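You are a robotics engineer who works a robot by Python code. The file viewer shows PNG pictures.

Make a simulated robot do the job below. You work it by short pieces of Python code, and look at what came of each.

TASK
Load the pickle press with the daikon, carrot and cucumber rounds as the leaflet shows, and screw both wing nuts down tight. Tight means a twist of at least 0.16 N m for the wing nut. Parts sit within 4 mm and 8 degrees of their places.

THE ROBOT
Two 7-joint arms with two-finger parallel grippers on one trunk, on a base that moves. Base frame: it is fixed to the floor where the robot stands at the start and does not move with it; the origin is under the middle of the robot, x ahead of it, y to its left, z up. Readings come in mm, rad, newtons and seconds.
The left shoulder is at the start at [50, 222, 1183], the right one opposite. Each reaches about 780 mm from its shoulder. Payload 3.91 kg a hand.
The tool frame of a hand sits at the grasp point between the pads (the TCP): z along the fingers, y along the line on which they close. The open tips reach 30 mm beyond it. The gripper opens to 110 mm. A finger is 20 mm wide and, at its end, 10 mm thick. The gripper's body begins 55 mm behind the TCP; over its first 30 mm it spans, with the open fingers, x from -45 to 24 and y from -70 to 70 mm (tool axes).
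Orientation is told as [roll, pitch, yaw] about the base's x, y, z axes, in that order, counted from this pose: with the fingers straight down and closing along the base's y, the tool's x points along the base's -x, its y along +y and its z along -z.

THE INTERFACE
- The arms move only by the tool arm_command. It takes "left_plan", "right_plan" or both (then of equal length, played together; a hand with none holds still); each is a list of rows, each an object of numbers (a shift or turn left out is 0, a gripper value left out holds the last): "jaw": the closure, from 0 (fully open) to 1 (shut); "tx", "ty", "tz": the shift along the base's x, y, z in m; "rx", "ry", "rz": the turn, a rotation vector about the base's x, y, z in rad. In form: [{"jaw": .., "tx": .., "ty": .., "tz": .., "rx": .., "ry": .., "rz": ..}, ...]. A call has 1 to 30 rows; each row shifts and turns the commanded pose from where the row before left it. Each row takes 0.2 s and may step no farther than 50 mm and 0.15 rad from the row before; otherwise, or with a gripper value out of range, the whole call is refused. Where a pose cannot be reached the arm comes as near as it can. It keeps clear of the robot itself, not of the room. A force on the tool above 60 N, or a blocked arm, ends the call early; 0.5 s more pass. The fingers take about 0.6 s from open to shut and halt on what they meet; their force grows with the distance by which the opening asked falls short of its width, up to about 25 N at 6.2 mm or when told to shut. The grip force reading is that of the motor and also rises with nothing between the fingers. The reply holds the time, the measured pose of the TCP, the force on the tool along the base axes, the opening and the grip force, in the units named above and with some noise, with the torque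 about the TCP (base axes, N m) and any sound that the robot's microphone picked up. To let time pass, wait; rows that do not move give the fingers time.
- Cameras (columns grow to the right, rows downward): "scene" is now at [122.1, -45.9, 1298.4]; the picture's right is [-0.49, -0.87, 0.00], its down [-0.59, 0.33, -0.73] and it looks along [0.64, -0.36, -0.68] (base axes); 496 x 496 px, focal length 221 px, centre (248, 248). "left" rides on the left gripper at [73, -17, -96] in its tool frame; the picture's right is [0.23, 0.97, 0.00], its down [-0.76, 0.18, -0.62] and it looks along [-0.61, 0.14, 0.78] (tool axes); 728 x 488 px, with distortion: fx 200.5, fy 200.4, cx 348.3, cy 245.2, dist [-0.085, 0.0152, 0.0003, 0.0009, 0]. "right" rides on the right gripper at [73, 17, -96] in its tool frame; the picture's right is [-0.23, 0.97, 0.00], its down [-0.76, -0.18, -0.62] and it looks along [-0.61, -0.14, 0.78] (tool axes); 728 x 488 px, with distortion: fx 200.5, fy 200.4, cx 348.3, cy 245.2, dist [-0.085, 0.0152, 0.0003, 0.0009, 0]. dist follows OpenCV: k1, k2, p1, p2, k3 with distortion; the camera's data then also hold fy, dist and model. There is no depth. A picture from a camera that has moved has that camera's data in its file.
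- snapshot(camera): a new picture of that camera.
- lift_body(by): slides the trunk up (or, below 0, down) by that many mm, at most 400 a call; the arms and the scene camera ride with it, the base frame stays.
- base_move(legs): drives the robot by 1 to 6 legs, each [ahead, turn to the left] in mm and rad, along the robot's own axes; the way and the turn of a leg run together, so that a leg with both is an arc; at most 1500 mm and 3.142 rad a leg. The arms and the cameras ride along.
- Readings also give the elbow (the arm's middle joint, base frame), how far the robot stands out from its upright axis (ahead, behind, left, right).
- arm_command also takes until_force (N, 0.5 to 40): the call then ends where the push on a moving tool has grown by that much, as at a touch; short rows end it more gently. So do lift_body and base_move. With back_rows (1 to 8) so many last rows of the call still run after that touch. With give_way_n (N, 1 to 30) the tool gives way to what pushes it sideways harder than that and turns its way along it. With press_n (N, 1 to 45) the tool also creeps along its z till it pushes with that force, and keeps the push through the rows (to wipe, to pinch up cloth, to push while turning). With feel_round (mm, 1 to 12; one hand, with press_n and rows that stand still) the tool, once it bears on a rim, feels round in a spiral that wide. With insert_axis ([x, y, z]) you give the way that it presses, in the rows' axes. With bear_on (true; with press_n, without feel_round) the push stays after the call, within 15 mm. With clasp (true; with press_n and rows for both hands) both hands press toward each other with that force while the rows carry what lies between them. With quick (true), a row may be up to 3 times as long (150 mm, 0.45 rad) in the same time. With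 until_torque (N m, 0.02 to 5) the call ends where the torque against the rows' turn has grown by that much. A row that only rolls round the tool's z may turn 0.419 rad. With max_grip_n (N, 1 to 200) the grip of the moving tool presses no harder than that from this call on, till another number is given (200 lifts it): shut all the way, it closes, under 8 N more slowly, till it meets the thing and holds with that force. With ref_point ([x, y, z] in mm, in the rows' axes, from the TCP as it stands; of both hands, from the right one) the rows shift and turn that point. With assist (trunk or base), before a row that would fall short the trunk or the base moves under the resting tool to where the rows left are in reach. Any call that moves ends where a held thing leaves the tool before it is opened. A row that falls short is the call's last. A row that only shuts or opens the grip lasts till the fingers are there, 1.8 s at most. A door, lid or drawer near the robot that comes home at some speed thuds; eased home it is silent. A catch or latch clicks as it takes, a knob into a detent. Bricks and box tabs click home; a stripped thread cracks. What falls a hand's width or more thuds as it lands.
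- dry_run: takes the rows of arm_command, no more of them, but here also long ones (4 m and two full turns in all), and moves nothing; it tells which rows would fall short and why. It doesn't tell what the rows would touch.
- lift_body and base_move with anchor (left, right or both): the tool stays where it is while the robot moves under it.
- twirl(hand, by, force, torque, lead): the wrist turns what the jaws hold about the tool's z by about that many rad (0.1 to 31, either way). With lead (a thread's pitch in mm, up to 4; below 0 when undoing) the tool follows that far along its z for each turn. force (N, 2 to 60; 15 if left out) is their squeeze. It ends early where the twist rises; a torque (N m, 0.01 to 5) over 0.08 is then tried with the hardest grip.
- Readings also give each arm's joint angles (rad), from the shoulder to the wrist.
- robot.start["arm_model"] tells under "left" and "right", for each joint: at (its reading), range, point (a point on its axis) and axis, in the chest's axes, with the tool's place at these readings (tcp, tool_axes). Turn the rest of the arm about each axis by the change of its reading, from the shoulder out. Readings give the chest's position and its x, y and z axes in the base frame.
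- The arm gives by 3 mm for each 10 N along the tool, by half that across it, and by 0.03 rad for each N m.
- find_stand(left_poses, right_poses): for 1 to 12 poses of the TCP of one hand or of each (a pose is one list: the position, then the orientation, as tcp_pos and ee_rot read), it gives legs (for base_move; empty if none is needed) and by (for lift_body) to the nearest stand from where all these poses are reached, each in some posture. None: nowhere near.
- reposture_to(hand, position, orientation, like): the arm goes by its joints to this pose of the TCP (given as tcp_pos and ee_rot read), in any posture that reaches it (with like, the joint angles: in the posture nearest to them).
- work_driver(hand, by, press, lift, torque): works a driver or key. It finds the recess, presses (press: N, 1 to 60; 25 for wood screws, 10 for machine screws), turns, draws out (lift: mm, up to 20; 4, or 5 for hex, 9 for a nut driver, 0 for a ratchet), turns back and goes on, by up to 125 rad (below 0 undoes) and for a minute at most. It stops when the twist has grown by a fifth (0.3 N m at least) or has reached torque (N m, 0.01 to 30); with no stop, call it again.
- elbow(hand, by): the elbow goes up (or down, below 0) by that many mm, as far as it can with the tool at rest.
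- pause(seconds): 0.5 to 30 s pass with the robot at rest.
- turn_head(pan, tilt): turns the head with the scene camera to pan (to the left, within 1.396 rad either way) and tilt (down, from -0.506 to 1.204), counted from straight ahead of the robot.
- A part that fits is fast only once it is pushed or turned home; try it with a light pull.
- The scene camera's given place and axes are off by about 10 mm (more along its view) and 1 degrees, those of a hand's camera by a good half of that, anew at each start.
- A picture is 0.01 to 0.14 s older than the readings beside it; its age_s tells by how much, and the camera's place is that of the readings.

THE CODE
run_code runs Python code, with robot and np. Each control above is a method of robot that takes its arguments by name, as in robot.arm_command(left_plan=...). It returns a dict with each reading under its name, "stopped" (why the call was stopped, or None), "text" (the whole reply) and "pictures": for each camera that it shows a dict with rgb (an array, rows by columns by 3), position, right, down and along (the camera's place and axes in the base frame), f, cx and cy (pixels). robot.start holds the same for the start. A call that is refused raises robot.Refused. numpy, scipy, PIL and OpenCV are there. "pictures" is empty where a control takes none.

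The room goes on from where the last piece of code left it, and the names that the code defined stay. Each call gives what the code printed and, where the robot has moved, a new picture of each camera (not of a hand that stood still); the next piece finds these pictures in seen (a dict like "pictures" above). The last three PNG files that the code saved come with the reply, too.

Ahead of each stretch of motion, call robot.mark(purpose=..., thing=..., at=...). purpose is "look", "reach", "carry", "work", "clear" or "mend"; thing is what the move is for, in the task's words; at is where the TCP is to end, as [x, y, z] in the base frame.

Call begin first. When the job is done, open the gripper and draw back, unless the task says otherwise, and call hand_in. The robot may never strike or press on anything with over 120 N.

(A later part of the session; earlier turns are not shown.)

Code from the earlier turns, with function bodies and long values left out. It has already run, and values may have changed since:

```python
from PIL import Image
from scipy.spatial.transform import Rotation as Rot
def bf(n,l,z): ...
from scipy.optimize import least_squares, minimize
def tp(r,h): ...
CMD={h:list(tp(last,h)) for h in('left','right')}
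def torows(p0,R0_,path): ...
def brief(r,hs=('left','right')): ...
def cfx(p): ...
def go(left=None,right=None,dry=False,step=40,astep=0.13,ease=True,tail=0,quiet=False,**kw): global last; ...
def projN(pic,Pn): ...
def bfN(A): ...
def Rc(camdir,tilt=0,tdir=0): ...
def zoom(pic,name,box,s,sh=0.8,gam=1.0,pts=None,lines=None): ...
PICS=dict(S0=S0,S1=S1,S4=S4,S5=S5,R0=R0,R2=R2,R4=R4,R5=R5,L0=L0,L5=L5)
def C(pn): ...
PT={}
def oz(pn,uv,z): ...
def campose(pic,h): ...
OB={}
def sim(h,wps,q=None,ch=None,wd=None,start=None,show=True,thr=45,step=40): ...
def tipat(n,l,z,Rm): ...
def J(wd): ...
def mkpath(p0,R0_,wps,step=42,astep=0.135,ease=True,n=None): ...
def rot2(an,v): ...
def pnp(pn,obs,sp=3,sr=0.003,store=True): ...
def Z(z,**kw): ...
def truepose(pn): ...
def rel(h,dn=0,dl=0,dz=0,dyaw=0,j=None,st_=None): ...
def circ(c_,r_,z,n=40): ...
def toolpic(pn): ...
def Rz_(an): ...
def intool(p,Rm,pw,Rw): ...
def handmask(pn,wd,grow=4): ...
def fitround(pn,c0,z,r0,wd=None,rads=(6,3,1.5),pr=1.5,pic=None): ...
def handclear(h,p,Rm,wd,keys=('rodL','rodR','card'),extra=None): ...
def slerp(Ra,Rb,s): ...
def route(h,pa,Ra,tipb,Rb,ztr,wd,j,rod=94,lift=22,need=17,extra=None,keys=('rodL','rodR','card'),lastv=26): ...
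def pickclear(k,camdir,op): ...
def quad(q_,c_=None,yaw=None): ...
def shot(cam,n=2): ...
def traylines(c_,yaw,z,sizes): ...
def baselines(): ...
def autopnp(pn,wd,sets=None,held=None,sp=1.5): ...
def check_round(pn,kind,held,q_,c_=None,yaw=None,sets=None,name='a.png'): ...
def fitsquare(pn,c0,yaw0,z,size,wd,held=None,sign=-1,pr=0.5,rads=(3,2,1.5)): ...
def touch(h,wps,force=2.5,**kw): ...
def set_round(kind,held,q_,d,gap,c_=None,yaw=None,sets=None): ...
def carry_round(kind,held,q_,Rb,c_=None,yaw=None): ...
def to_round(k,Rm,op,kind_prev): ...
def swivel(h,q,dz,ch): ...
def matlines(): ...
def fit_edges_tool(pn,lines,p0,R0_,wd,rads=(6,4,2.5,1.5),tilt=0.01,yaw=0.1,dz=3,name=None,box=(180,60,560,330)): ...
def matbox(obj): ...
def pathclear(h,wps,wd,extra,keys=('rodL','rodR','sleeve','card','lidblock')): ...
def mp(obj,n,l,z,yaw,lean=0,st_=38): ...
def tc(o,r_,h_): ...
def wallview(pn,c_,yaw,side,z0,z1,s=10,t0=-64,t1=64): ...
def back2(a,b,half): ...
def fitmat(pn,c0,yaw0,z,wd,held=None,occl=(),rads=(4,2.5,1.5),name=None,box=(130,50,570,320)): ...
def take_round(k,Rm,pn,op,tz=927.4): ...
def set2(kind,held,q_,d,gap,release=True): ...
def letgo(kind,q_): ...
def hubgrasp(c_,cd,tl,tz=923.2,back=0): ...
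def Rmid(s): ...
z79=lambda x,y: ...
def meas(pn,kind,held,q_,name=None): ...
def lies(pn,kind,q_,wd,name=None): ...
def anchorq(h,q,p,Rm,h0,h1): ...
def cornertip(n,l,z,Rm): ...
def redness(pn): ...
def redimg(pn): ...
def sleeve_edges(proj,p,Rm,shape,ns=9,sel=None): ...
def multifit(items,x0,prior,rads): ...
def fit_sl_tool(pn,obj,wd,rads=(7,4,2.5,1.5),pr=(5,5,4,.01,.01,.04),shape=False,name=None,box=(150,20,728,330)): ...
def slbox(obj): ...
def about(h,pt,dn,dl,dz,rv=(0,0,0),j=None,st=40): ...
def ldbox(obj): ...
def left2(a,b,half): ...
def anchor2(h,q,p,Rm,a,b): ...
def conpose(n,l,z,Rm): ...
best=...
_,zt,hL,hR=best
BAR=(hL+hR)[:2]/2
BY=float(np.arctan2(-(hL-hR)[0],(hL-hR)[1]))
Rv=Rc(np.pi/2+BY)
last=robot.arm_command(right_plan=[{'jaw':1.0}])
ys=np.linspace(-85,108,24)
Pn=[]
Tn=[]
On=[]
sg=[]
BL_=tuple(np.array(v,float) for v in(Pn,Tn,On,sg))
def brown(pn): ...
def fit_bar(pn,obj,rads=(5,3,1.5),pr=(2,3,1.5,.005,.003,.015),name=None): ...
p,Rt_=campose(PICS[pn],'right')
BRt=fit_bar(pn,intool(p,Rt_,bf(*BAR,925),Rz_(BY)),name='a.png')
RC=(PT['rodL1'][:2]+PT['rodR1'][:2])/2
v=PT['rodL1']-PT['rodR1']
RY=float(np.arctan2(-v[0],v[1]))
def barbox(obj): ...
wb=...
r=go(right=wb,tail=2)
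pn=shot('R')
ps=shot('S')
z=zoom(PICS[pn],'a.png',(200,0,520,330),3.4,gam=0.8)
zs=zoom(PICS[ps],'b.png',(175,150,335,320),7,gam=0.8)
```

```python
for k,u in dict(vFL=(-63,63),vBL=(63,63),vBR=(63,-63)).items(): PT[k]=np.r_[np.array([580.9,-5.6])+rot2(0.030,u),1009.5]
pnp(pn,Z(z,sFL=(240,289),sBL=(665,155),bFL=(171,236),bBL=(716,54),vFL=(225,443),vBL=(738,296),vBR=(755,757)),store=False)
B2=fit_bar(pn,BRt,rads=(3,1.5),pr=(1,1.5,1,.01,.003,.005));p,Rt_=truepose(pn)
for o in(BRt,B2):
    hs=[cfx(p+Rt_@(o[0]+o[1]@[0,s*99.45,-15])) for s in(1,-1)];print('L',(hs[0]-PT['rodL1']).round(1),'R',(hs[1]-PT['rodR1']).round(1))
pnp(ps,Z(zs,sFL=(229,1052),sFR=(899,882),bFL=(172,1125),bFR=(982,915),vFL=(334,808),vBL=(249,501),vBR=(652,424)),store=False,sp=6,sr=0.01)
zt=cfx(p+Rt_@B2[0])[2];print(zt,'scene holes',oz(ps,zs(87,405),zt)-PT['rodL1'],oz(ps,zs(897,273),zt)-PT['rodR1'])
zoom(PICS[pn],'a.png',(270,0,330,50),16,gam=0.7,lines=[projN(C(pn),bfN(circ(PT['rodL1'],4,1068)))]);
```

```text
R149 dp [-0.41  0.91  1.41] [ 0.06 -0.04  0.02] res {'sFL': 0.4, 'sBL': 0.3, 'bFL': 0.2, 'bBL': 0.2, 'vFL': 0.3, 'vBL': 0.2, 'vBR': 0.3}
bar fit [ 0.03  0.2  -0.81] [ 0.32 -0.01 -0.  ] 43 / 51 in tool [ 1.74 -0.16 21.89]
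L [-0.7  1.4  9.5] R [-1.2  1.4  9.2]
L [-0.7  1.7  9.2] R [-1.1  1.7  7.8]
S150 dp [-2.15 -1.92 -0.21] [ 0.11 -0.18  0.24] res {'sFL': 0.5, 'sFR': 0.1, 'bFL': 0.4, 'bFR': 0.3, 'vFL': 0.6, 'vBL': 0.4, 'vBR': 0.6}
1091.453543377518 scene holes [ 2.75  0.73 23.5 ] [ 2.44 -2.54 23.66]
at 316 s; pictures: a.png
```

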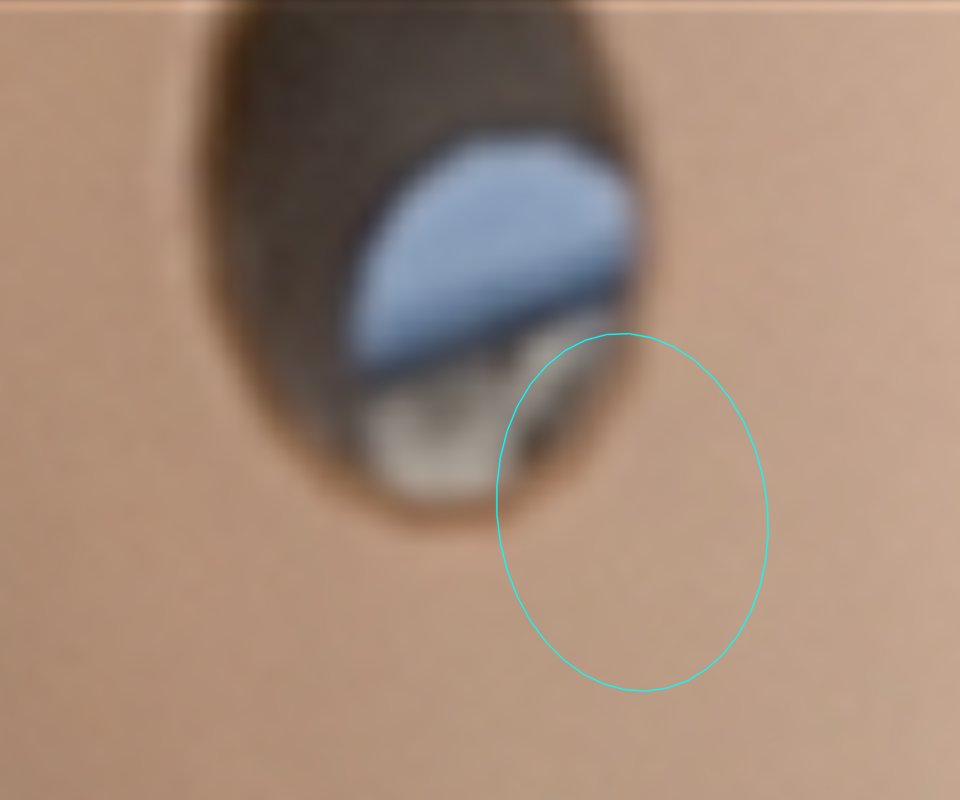

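```python
z0=CMD['right'][0][2];m0=tp(last,'right')[0][2]
r=touch('right',[rel('right',0.8,-1.0,-5,0.002,None,4),rel('right',0.8,-1.0,-52,0.002,None,5)],3.5);print('sank',z0-CMD['right'][0][2],m0-tp(r,'right')[0][2],bool(r['stopped']));brief(r,['right'])
pn=shot('R');ps=shot('S')
z=zoom(PICS[pn],'a.png',(200,0,520,330),3.4,gam=0.8)
zs=zoom(PICS[ps],'b.png',(175,150,335,320),7,gam=0.8)
```

```text
sank 9.054805833954788 7.899999999999864 True
right cf [ 581.6   -8.  1103.7] rpy [0.001, -0.001, -1.547] F [0.5, 0.2, 1.0] T [0.04, 0.0, 0.0] w 31.2 gf 24.9 q [1.752, 1.002, -1.401, 2.03, -1.335, 1.813, -0.178] elb [ 520. -283. 1219.]
t 316.9 chestz 1185.4 stopped stopped in row 4 (right hand): the force on the tool changed by as much as was asked; the commanded pose now lies on the row's line, as far along as the tool got ["right joints allow a turn about the tool's z of: [3.142, -2.793]", 'stops so far: 1', "stopped in row 4 (right hand): the force on the tool changed by as much as was asked; the commanded pose now lies on the row's line, as far along as the tool got"]
at 317 s; pictures: scene, right, a.png, b.png
```

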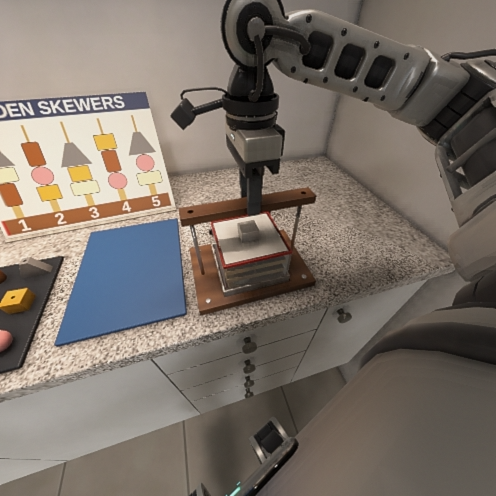

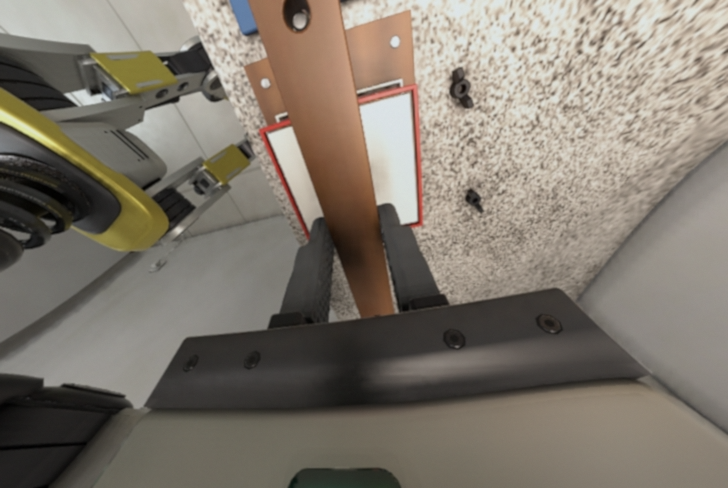

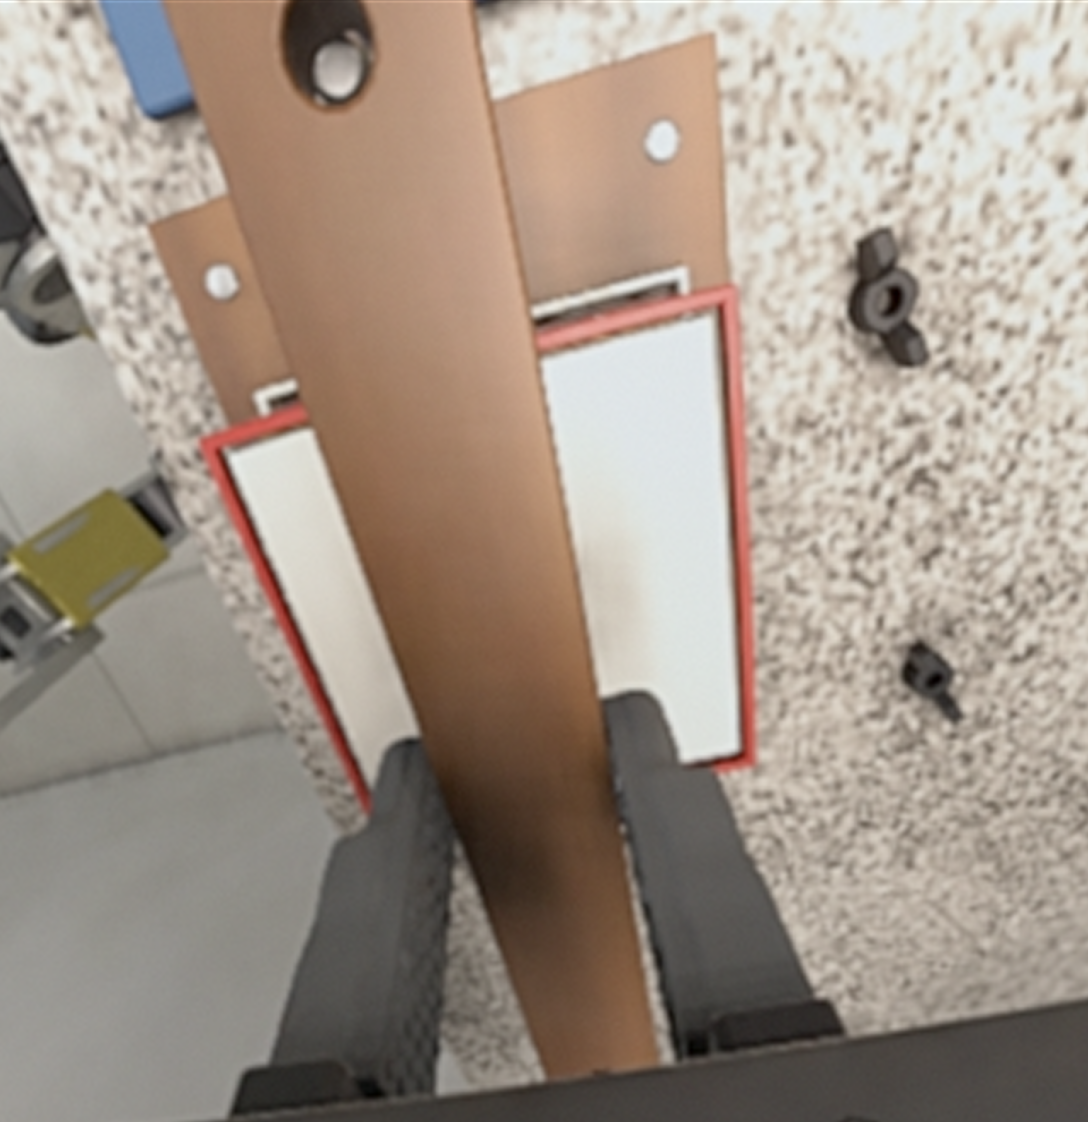

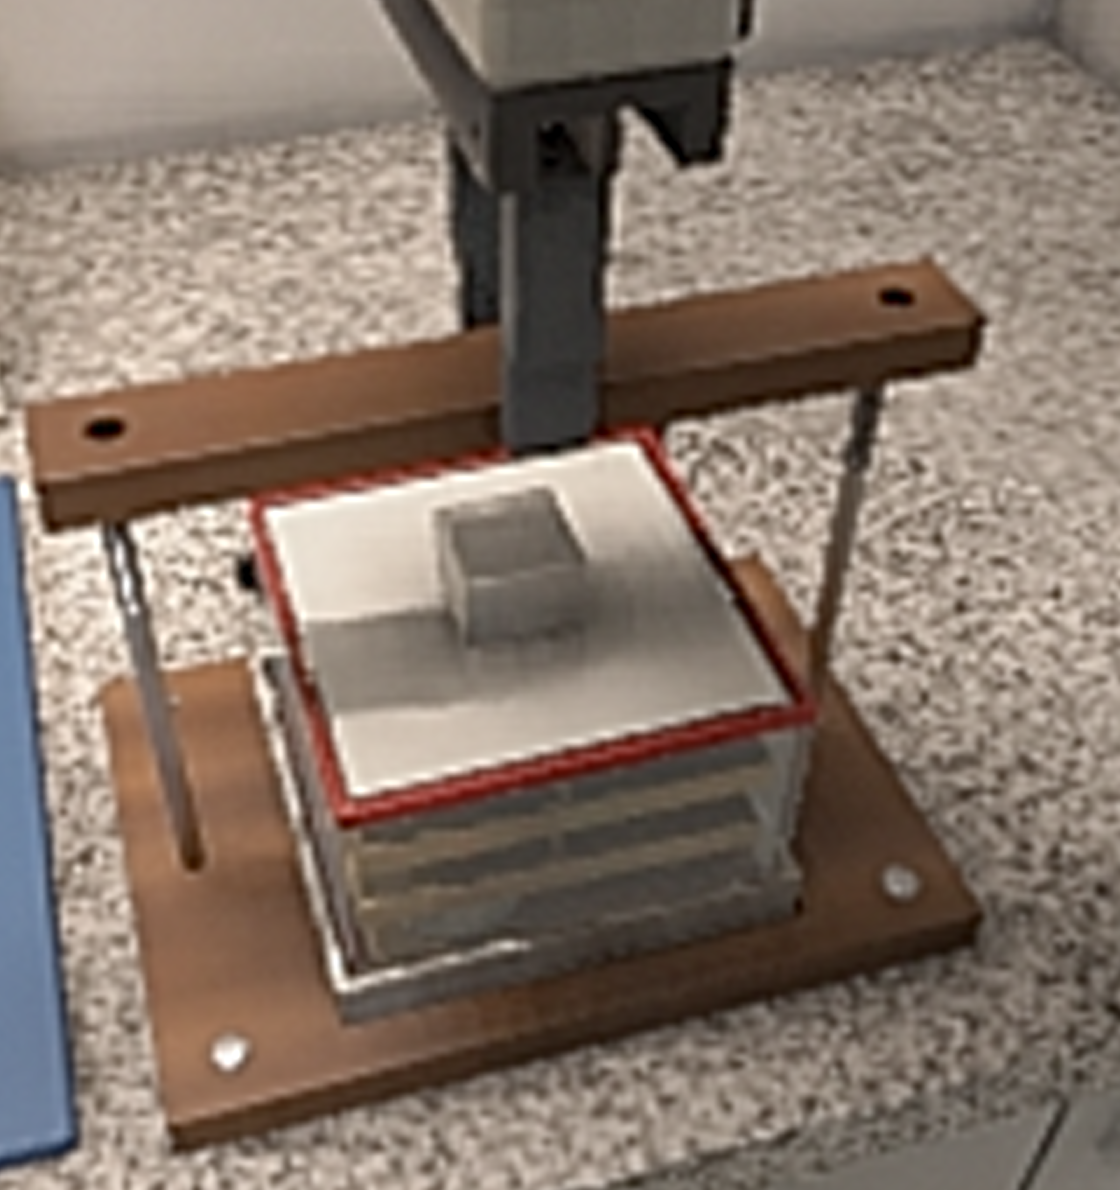

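```python
pnp(pn,Z(z,sFL=(222,282),sBL=(661,141),bFL=(148,227),bBL=(715,33),vFL=(200,442),vBL=(738,284),vBR=(756,767)),store=False)
p,Rt_=truepose(pn)
for o in(BRt,):
    hs=[cfx(p+Rt_@(o[0]+o[1]@[0,s*99.45,-15])) for s in(1,-1)];print('L',(hs[0]-PT['rodL1']).round(1),'R',(hs[1]-PT['rodR1']).round(1))
zoom(PICS[pn],'a.png',(270,0,330,50),16,gam=0.7,lines=[projN(C(pn),bfN(circ(PT['rodL1'],4,1068))),projN(C(pn),bfN(circ(hs[0],5.5,hs[0][2])))]);
zh=zoom(PICS[pn],'b.png',(270,0,330,50),16,gam=0.7)
```

```text
R151 dp [-0.71 -0.02 -0.13] [-0.   -0.02 -0.06] res {'sFL': 0.1, 'sBL': 0.3, 'bFL': 0.1, 'bBL': 0.1, 'vFL': 0.4, 'vBL': 0.3, 'vBR': 0.4}
L [ 1.6 -1.   0.7] R [ 0.9 -1.   0.3]
at 317 s; pictures: a.png, b.png
```

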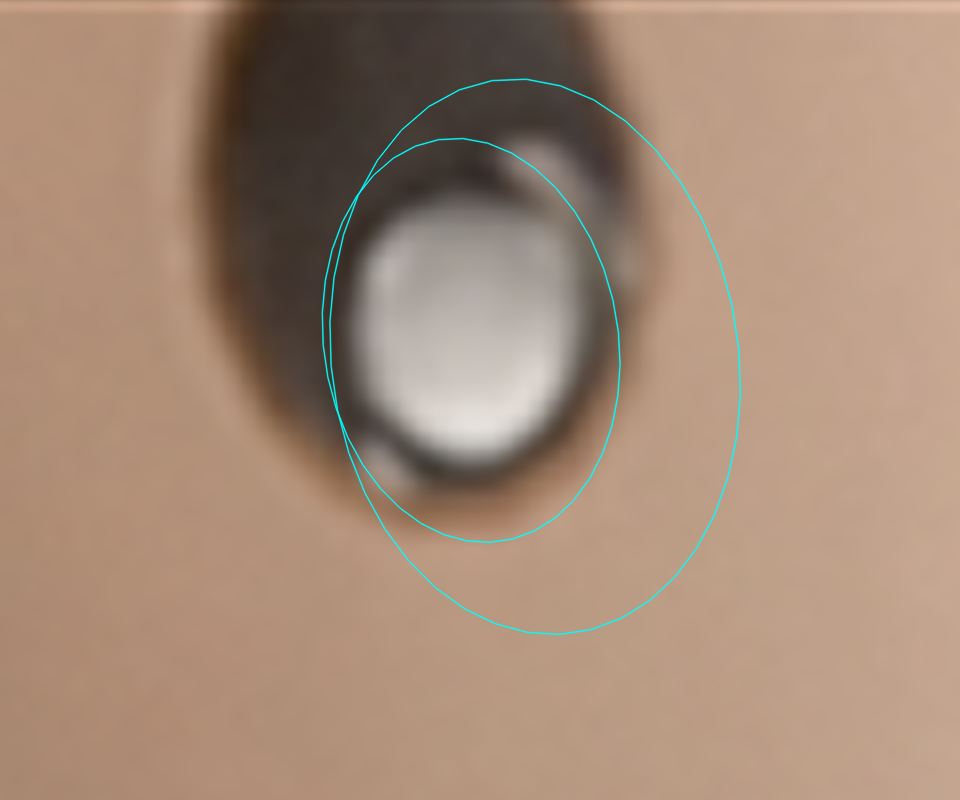

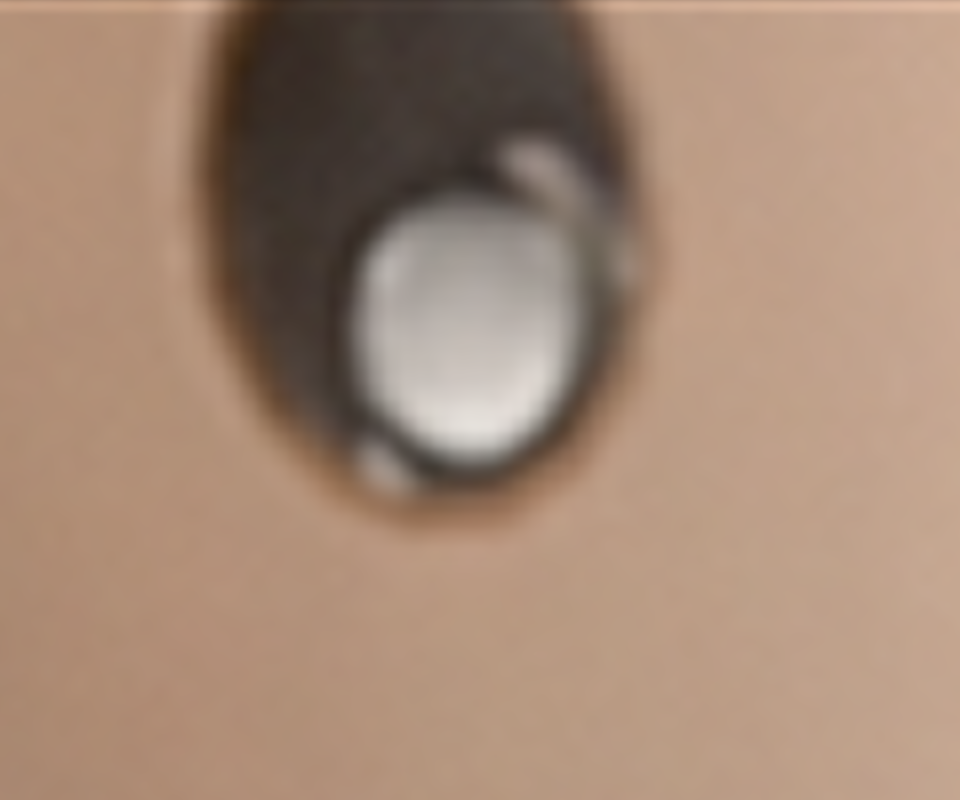

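```python
z1=CMD['right'][0][2]
go(right=[rel('right',-1.4,1.1,0.9,0.003,None,2)],ease=False,quiet=True)
pn=shot('R');zh=zoom(PICS[pn],'c.png',(270,0,330,50),10,gam=0.7)
r=touch('right',[rel('right',0,0,-5,0,None,2.5),rel('right',0,0,-45,0,None,5)],4);print('sank',z1-CMD['right'][0][2],m0-tp(r,'right')[0][2],bool(r['stopped']));brief(r,['right'])
pn=shot('R');ps=shot('S')
z=zoom(PICS[pn],'a.png',(200,0,520,330),3.4,gam=0.8)
zs=zoom(PICS[ps],'b.png',(175,150,335,320),7,gam=0.8)
```

```text
sank 37.59999987677065 45.0 True
right cf [ 578.7   -6.1 1066.6] rpy [0.0, -0.006, -1.545] F [0.9, -1.6, 1.6] T [-0.02, 0.0, -0.09] w 31.2 gf 24.9 q [1.674, 1.014, -1.435, 2.075, -1.414, 1.747, -0.169] elb [ 518. -282. 1206.]
t 320.0 chestz 1185.3 stopped stopped in row 10 (right hand): the force on the tool changed by as much as was asked; the commanded pose now lies on the row's line, as far along as the tool got ["right joints allow a turn about the tool's z of: [3.142, -2.793]", 'stops so far: 1', "stopped in row 10 (right hand): the force on the tool changed by as much as was asked; the commanded pose now lies on the row's line, as far along as the tool got"]
at 320 s; pictures: scene, right, c.png, a.png, b.png
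```

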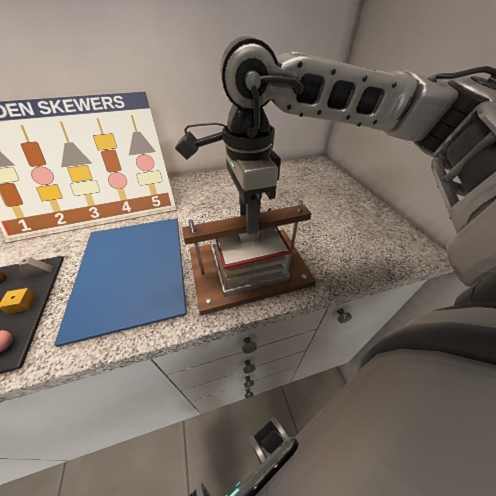

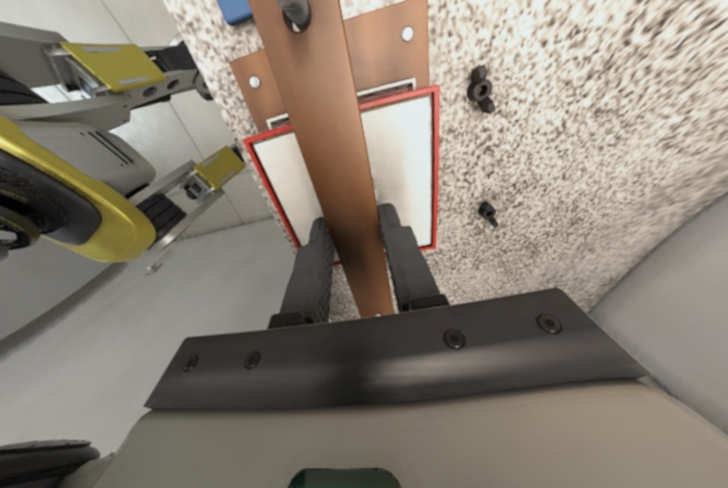

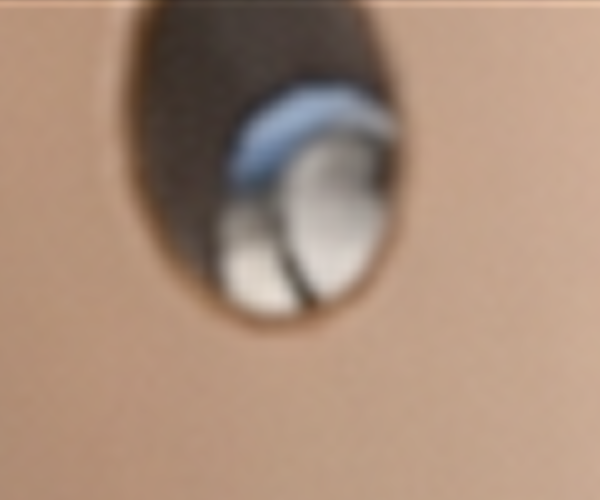

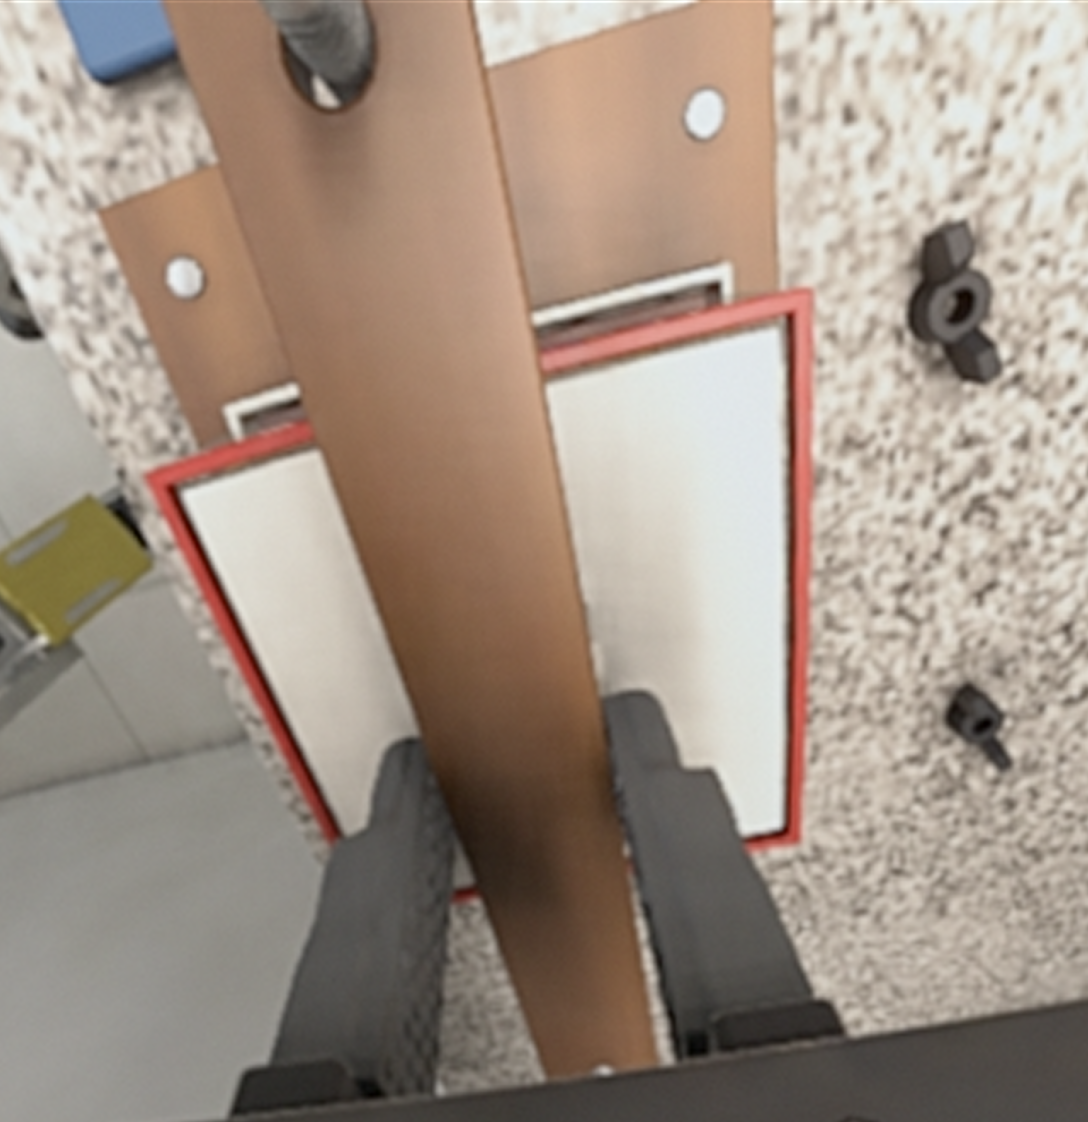

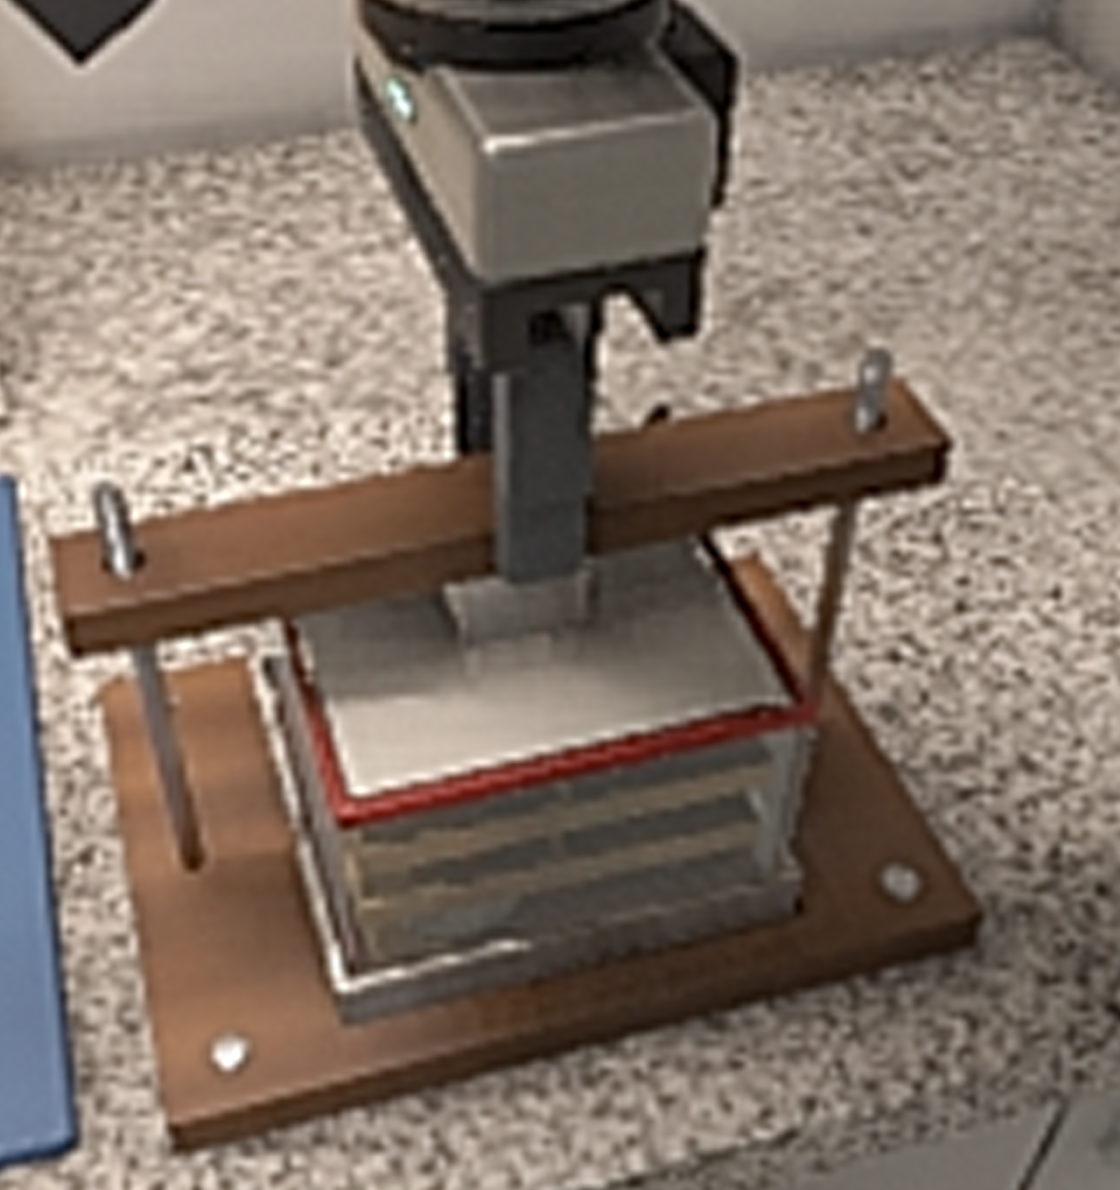

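```python
print([k for k in PICS if k[0]=='R'][-10:])
def nutcrop(k,c_,half=34,s=7,g=0.5):
    uv=projN(C(k),bfN(np.array([c_])))[0];d=np.linalg.norm(cfx(np.array(PICS[k]['position']))-c_);h=half*200/d*1.15
    box=(uv[0]-h,uv[1]-h,uv[0]+h,uv[1]+h);f=zoom(PICS[k],'t.png',box,440/(2*h),gam=g);return f,np.array(Image.open('t.png'))[:438,:438]
NR=np.array([751.6,-101.4,920]);NLp=np.array([716.7,44.9,920])
ks=[('R147',NR),('R148',NR),('R122',NR),('R135',NLp),('R126',NLp),('L94',NLp)]
cr=[nutcrop(k,c_) for k,c_ in ks]
for k,c_ in ks: print(k,(cfx(np.array(PICS[k]['position']))-c_).round(0))
Image.fromarray(np.vstack([np.hstack([c[1] for c in cr[i:i+3]]) for i in(0,3)])).save('a.png')
```

```text
['R143', 'R144', 'R145', 'R146', 'R147', 'R148', 'R149', 'R151', 'R153', 'R154']
R147 [ 87. -21. 158.]
R148 [ 80. -31. 119.]
R122 [  66. -106.  180.]
R135 [-122.   21.  222.]
R126 [-59.  27. 196.]
L94 [-124.  -34.  215.]
at 320 s; pictures: t.png, a.png
```

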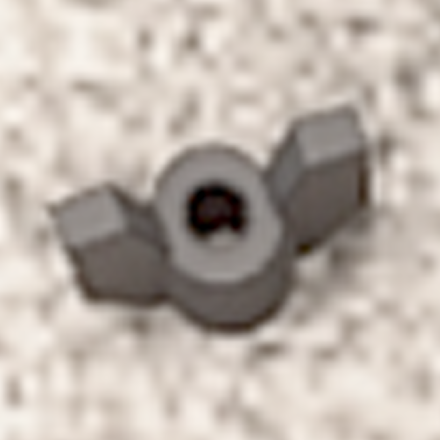

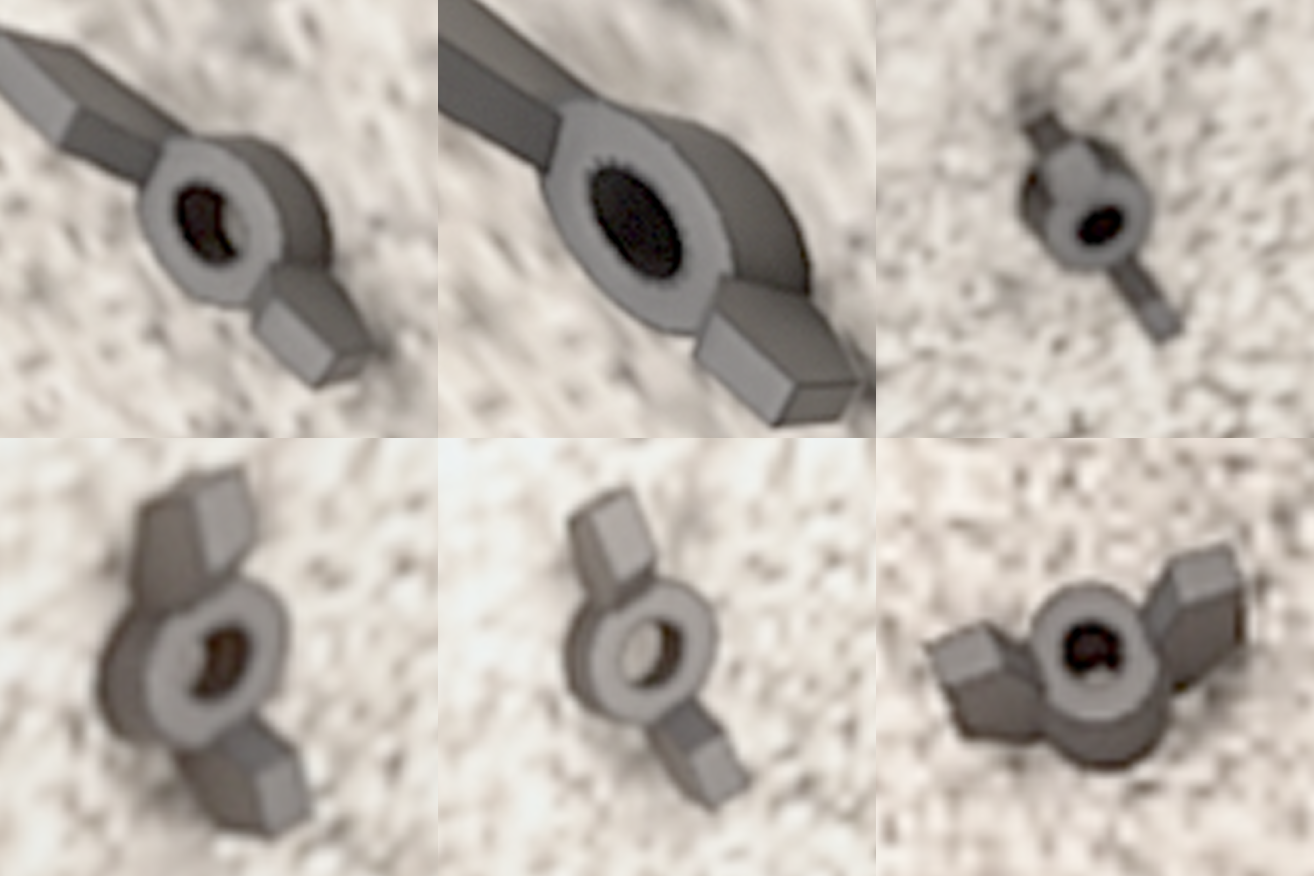

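```python
F=[c[0] for c in cr]
def wingtop(x,c_,yaw,s):
    h,H,r1,r2,t=x;return np.array([np.r_[c_+rot2(yaw,(s*r,b*t/2)),910+H] for r in(r1,r2) for b in(-1,1)])
obs=[(0,'R',(213,225),[[(273,292),(253,327),(318,387),(335,350)]]),(1,'R',(198,222),[[(274,311),(257,352),(341,425),(357,383)]]),(2,'R',(223,226),[[(265,312),(286,298),(308,325),(284,345)]]),
 (4,'L',(214,217),[[(152,65),(193,49),(218,127),(182,143)],[(252,314),(282,299),(312,345),(274,370)]]),(5,'L',(215,212),[[(52,210),(104,183),(124,222),(68,246)],[(294,120),(352,107),(361,150),(307,165)]]),(3,'L',(218,224),[])]
def res(y):
    out=[]
    for j,(i,nm,hc,wings) in enumerate(obs):
        c_=y[5:7] if nm=='R' else y[8:10];yaw=y[7] if nm=='R' else y[10];pic=C(ks[i][0]);off=np.r_[y[11+3*j:14+3*j]]
        out+=list((projN(pic,bfN(np.array([np.r_[c_,910+y[0]]+off])))[0]-F[i](*hc))/0.4)
        M=projN(pic,bfN(np.vstack([wingtop(y[:5],c_,yaw,s) for s in(1,-1)])+off))
        for wg in wings:
            for u in wg:
                d=M-F[i](*u);out+=list(d[np.argmin(np.linalg.norm(d,axis=1))]/0.6)
    return np.r_[out,y[11:]/1.0]
s=least_squares(res,np.r_[11,21,14,24,6,751.6,-101.4,np.pi/2+0.6,716.7,44.9,np.pi/2+0.3,np.zeros(18)],loss='soft_l1');y=s.x;print(y[:11].round(2),y[11:].round(1),np.abs(s.fun).mean())
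ims=[]
for j,(i,nm,hc,wings) in enumerate(obs):
    k=ks[i][0];c_=y[5:7] if nm=='R' else y[8:10];yaw=y[7] if nm=='R' else y[10];off=y[11+3*j:14+3*j];pic=C(k)
    L_=[circ(c_,9,910+y[0]),circ(c_,10.5,910),circ(c_,4,910+y[0])]+[wingtop(y[:5],c_,yaw,s_)[[0,1,3,2,0]] for s_ in(1,-1)]
    a0=F[i](0,0);a1=F[i](440,440);zoom(PICS[k],'t.png',(*a0,*a1),440/(a1[0]-a0[0]),gam=0.5,lines=[projN(pic,bfN(np.array(l)+off)) for l in L_]);ims.append(np.array(Image.open('t.png'))[:436,:436])
Image.fromarray(np.vstack([np.hstack(ims[i:i+3]) for i in(0,3)])).save('a.png');import os;os.remove('t.png')
```

```text
[  14.3    21.94   11.85   20.11    4.71  752.74 -102.51    2.09  714.62   45.21    1.98] [-0.2  0.4 -0.1  0.2 -0.2  0.9 -0.  -0.3 -0.3  0.   0.9 -0.1  0.5 -0.4  0.1 -0.5 -0.3 -0.2] 0.5977528172552854
at 320 s; pictures: a.png
```

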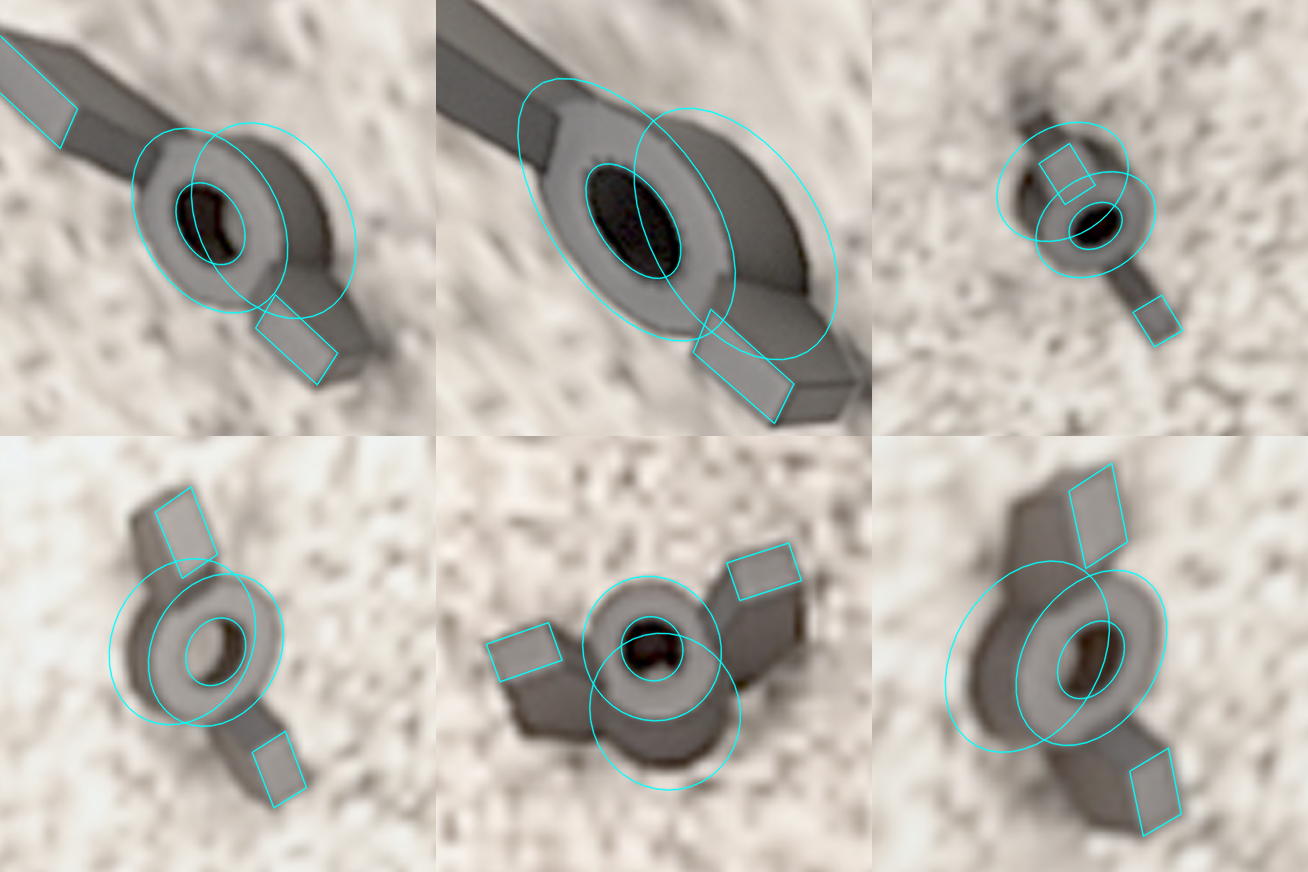

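```python
OB['bar']=(np.vstack([np.array([np.r_[RC+rot2(RY,(a,b)),zz] for b in np.linspace(-117,117,25)]) for a in(-16,16) for zz in(1031,1046.5)]),0.5)
NUT={'L':(np.array([714.6,45.2]),1.98),'R':(np.array([752.7,-102.5]),2.09)};ROD={'L':PT['rodL1'][:2].copy(),'R':PT['rodR1'][:2].copy()}
c_,cd=NUT['L'];Rn=Rc(cd);R0_=CMD['right'][1];t0=cfx(CMD['right'][0]+30*R0_[:,2]);print(t0)
w=[(tipat(t0[0],t0[1],1060,R0_),R0_,None,20),(tipat(630,8,1068,slerp(R0_,Rn,.3)),slerp(R0_,Rn,.3),J(38)),(tipat(700,36,1040,slerp(R0_,Rn,.8)),slerp(R0_,Rn,.8),J(34)),(tipat(*(c_+[2,0]),990,Rn),Rn,J(34)),(tipat(*c_,944,Rn),Rn,J(34),24)]
wg=[(tipat(*c_,913,Rn),Rn,J(30))]
print(pathclear('right',w[1:],38,None,('rodL','rodR','sleeve')),handclear('right',wg[0][0],Rn,30,('sleeve','bar','rodL')));q1=sim('right',w+wg,thr=30,wd=42);d=go(right=w+wg,dry=True)
for nm,cds in(('L',(3.75,-0.85)),('R',(3.35,-1.2))):
    ww=[(tipat(t0[0],t0[1],1080,R0_),R0_,None),(tipat(*ROD[nm],1080,Rc(2.6)),Rc(2.6),None),(tipat(*ROD[nm],1071,Rc(cds[0])),Rc(cds[0]),None)]
    qa=sim('right',ww,thr=0)
    ww+=[(tipat(*ROD[nm],1071,Rc(a)),Rc(a),None) for a in np.linspace(cds[0],cds[1],5)[1:]];qb=sim('right',ww,thr=0)
    path=mkpath(*CMD['right'],ww,60,0.3,False);print(len(path),robot.dry_run(right_plan=torows(*CMD['right'],path))['text'])
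```

```text
[ 579.28   -7.02 1036.43]
21.3 9.837214604613893
right 10 rows; q [ 1.53  0.69 -1.68  1.41 -1.58  1.43 -0.91] elb [ 561. -196. 1172.] maxerr 0.0 {'sleeve': (10, 'body', 9), 'stack': (16, 'tip', 0), 'bar': (4, 'tip', 0)}
10 rows: every row is in reach
right 18 rows; q [ 1.85  0.67 -1.56  1.86 -1.31  1.68 -2.19] elb [ 554. -192. 1254.] maxerr 0.0 {}
right 53 rows; q [ 2.11  0.64 -1.88  1.86 -1.15  1.48  2.34] elb [ 535. -191. 1308.] maxerr 0.0 {}
Traceback (most recent call last):
  File "code176", line 11, in <module>
    path=mkpath(*CMD['right'],ww,60,0.3,False);print(len(path),robot.dry_run(right_plan=torows(*CMD['right'],path))['text'])
                                                               ~~~~~~~~~~~~~^^^^^^^^^^^^^^^^^^^^^^^^^^^^^^^^^^^^^^^
Refused: the rows must be a list of 1 to 30 entries
at 320 s; pictures: scene
```

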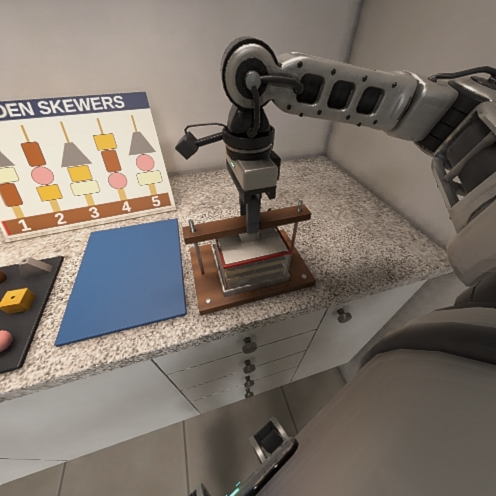

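```python
for nm,cds in(('L',(3.75,-0.85)),('R',(3.35,-1.2))):
    ww=[(tipat(t0[0],t0[1],1080,R0_),R0_,None),(tipat(*ROD[nm],1080,Rc(2.6)),Rc(2.6),None),(tipat(*ROD[nm],1071,Rc(cds[0])),Rc(cds[0]),None)]
    qa=sim('right',ww,thr=0)
    ww+=[(tipat(*ROD[nm],1071,Rc(a)),Rc(a),None) for a in np.linspace(cds[0],cds[1],11)[1:]];qb=sim('right',ww,thr=0)
    print(nm,robot.dry_run(right_plan=torows(*CMD['right'],ww))['text'])
zoom(PICS['R57'],'a.png',(580,280,728,420),8,gam=0.8);
print(C('R57')['position'],[ (zz,projN(C('R57'),bfN(np.array([np.r_[ROD['R'],zz]])))[0].round(1)) for zz in(1025,1030,1040,1050,1060,1068)])
```

```text
right 18 rows; q [ 1.85  0.67 -1.56  1.86 -1.31  1.68 -2.19] elb [ 554. -192. 1254.] maxerr 0.0 {}
right 53 rows; q [ 2.11  0.64 -1.88  1.86 -1.15  1.48  2.34] elb [ 535. -191. 1308.] maxerr 0.0 {}
L every row is in reach
right 16 rows; q [ 2.04  1.32 -1.71  2.1  -1.31  1.79 -2.2 ] elb [ 450. -353. 1224.] maxerr 0.0 {}
right 49 rows; q [ 2.32  1.3  -2.02  2.1  -1.27  1.71  2.33] elb [ 443. -353. 1244.] maxerr 0.0 {}
R every row is in reach
[ 605.11 -293.72 1057.83] [(1025, array([579.2, 274.4])), (1030, array([587.7, 284.6])), (1040, array([607.1, 307.4])), (1050, array([631.7, 334.6])), (1060, array([667. , 369.2])), (1068, array([711.6, 407.9]))]
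at 320 s; pictures: scene, a.png
```

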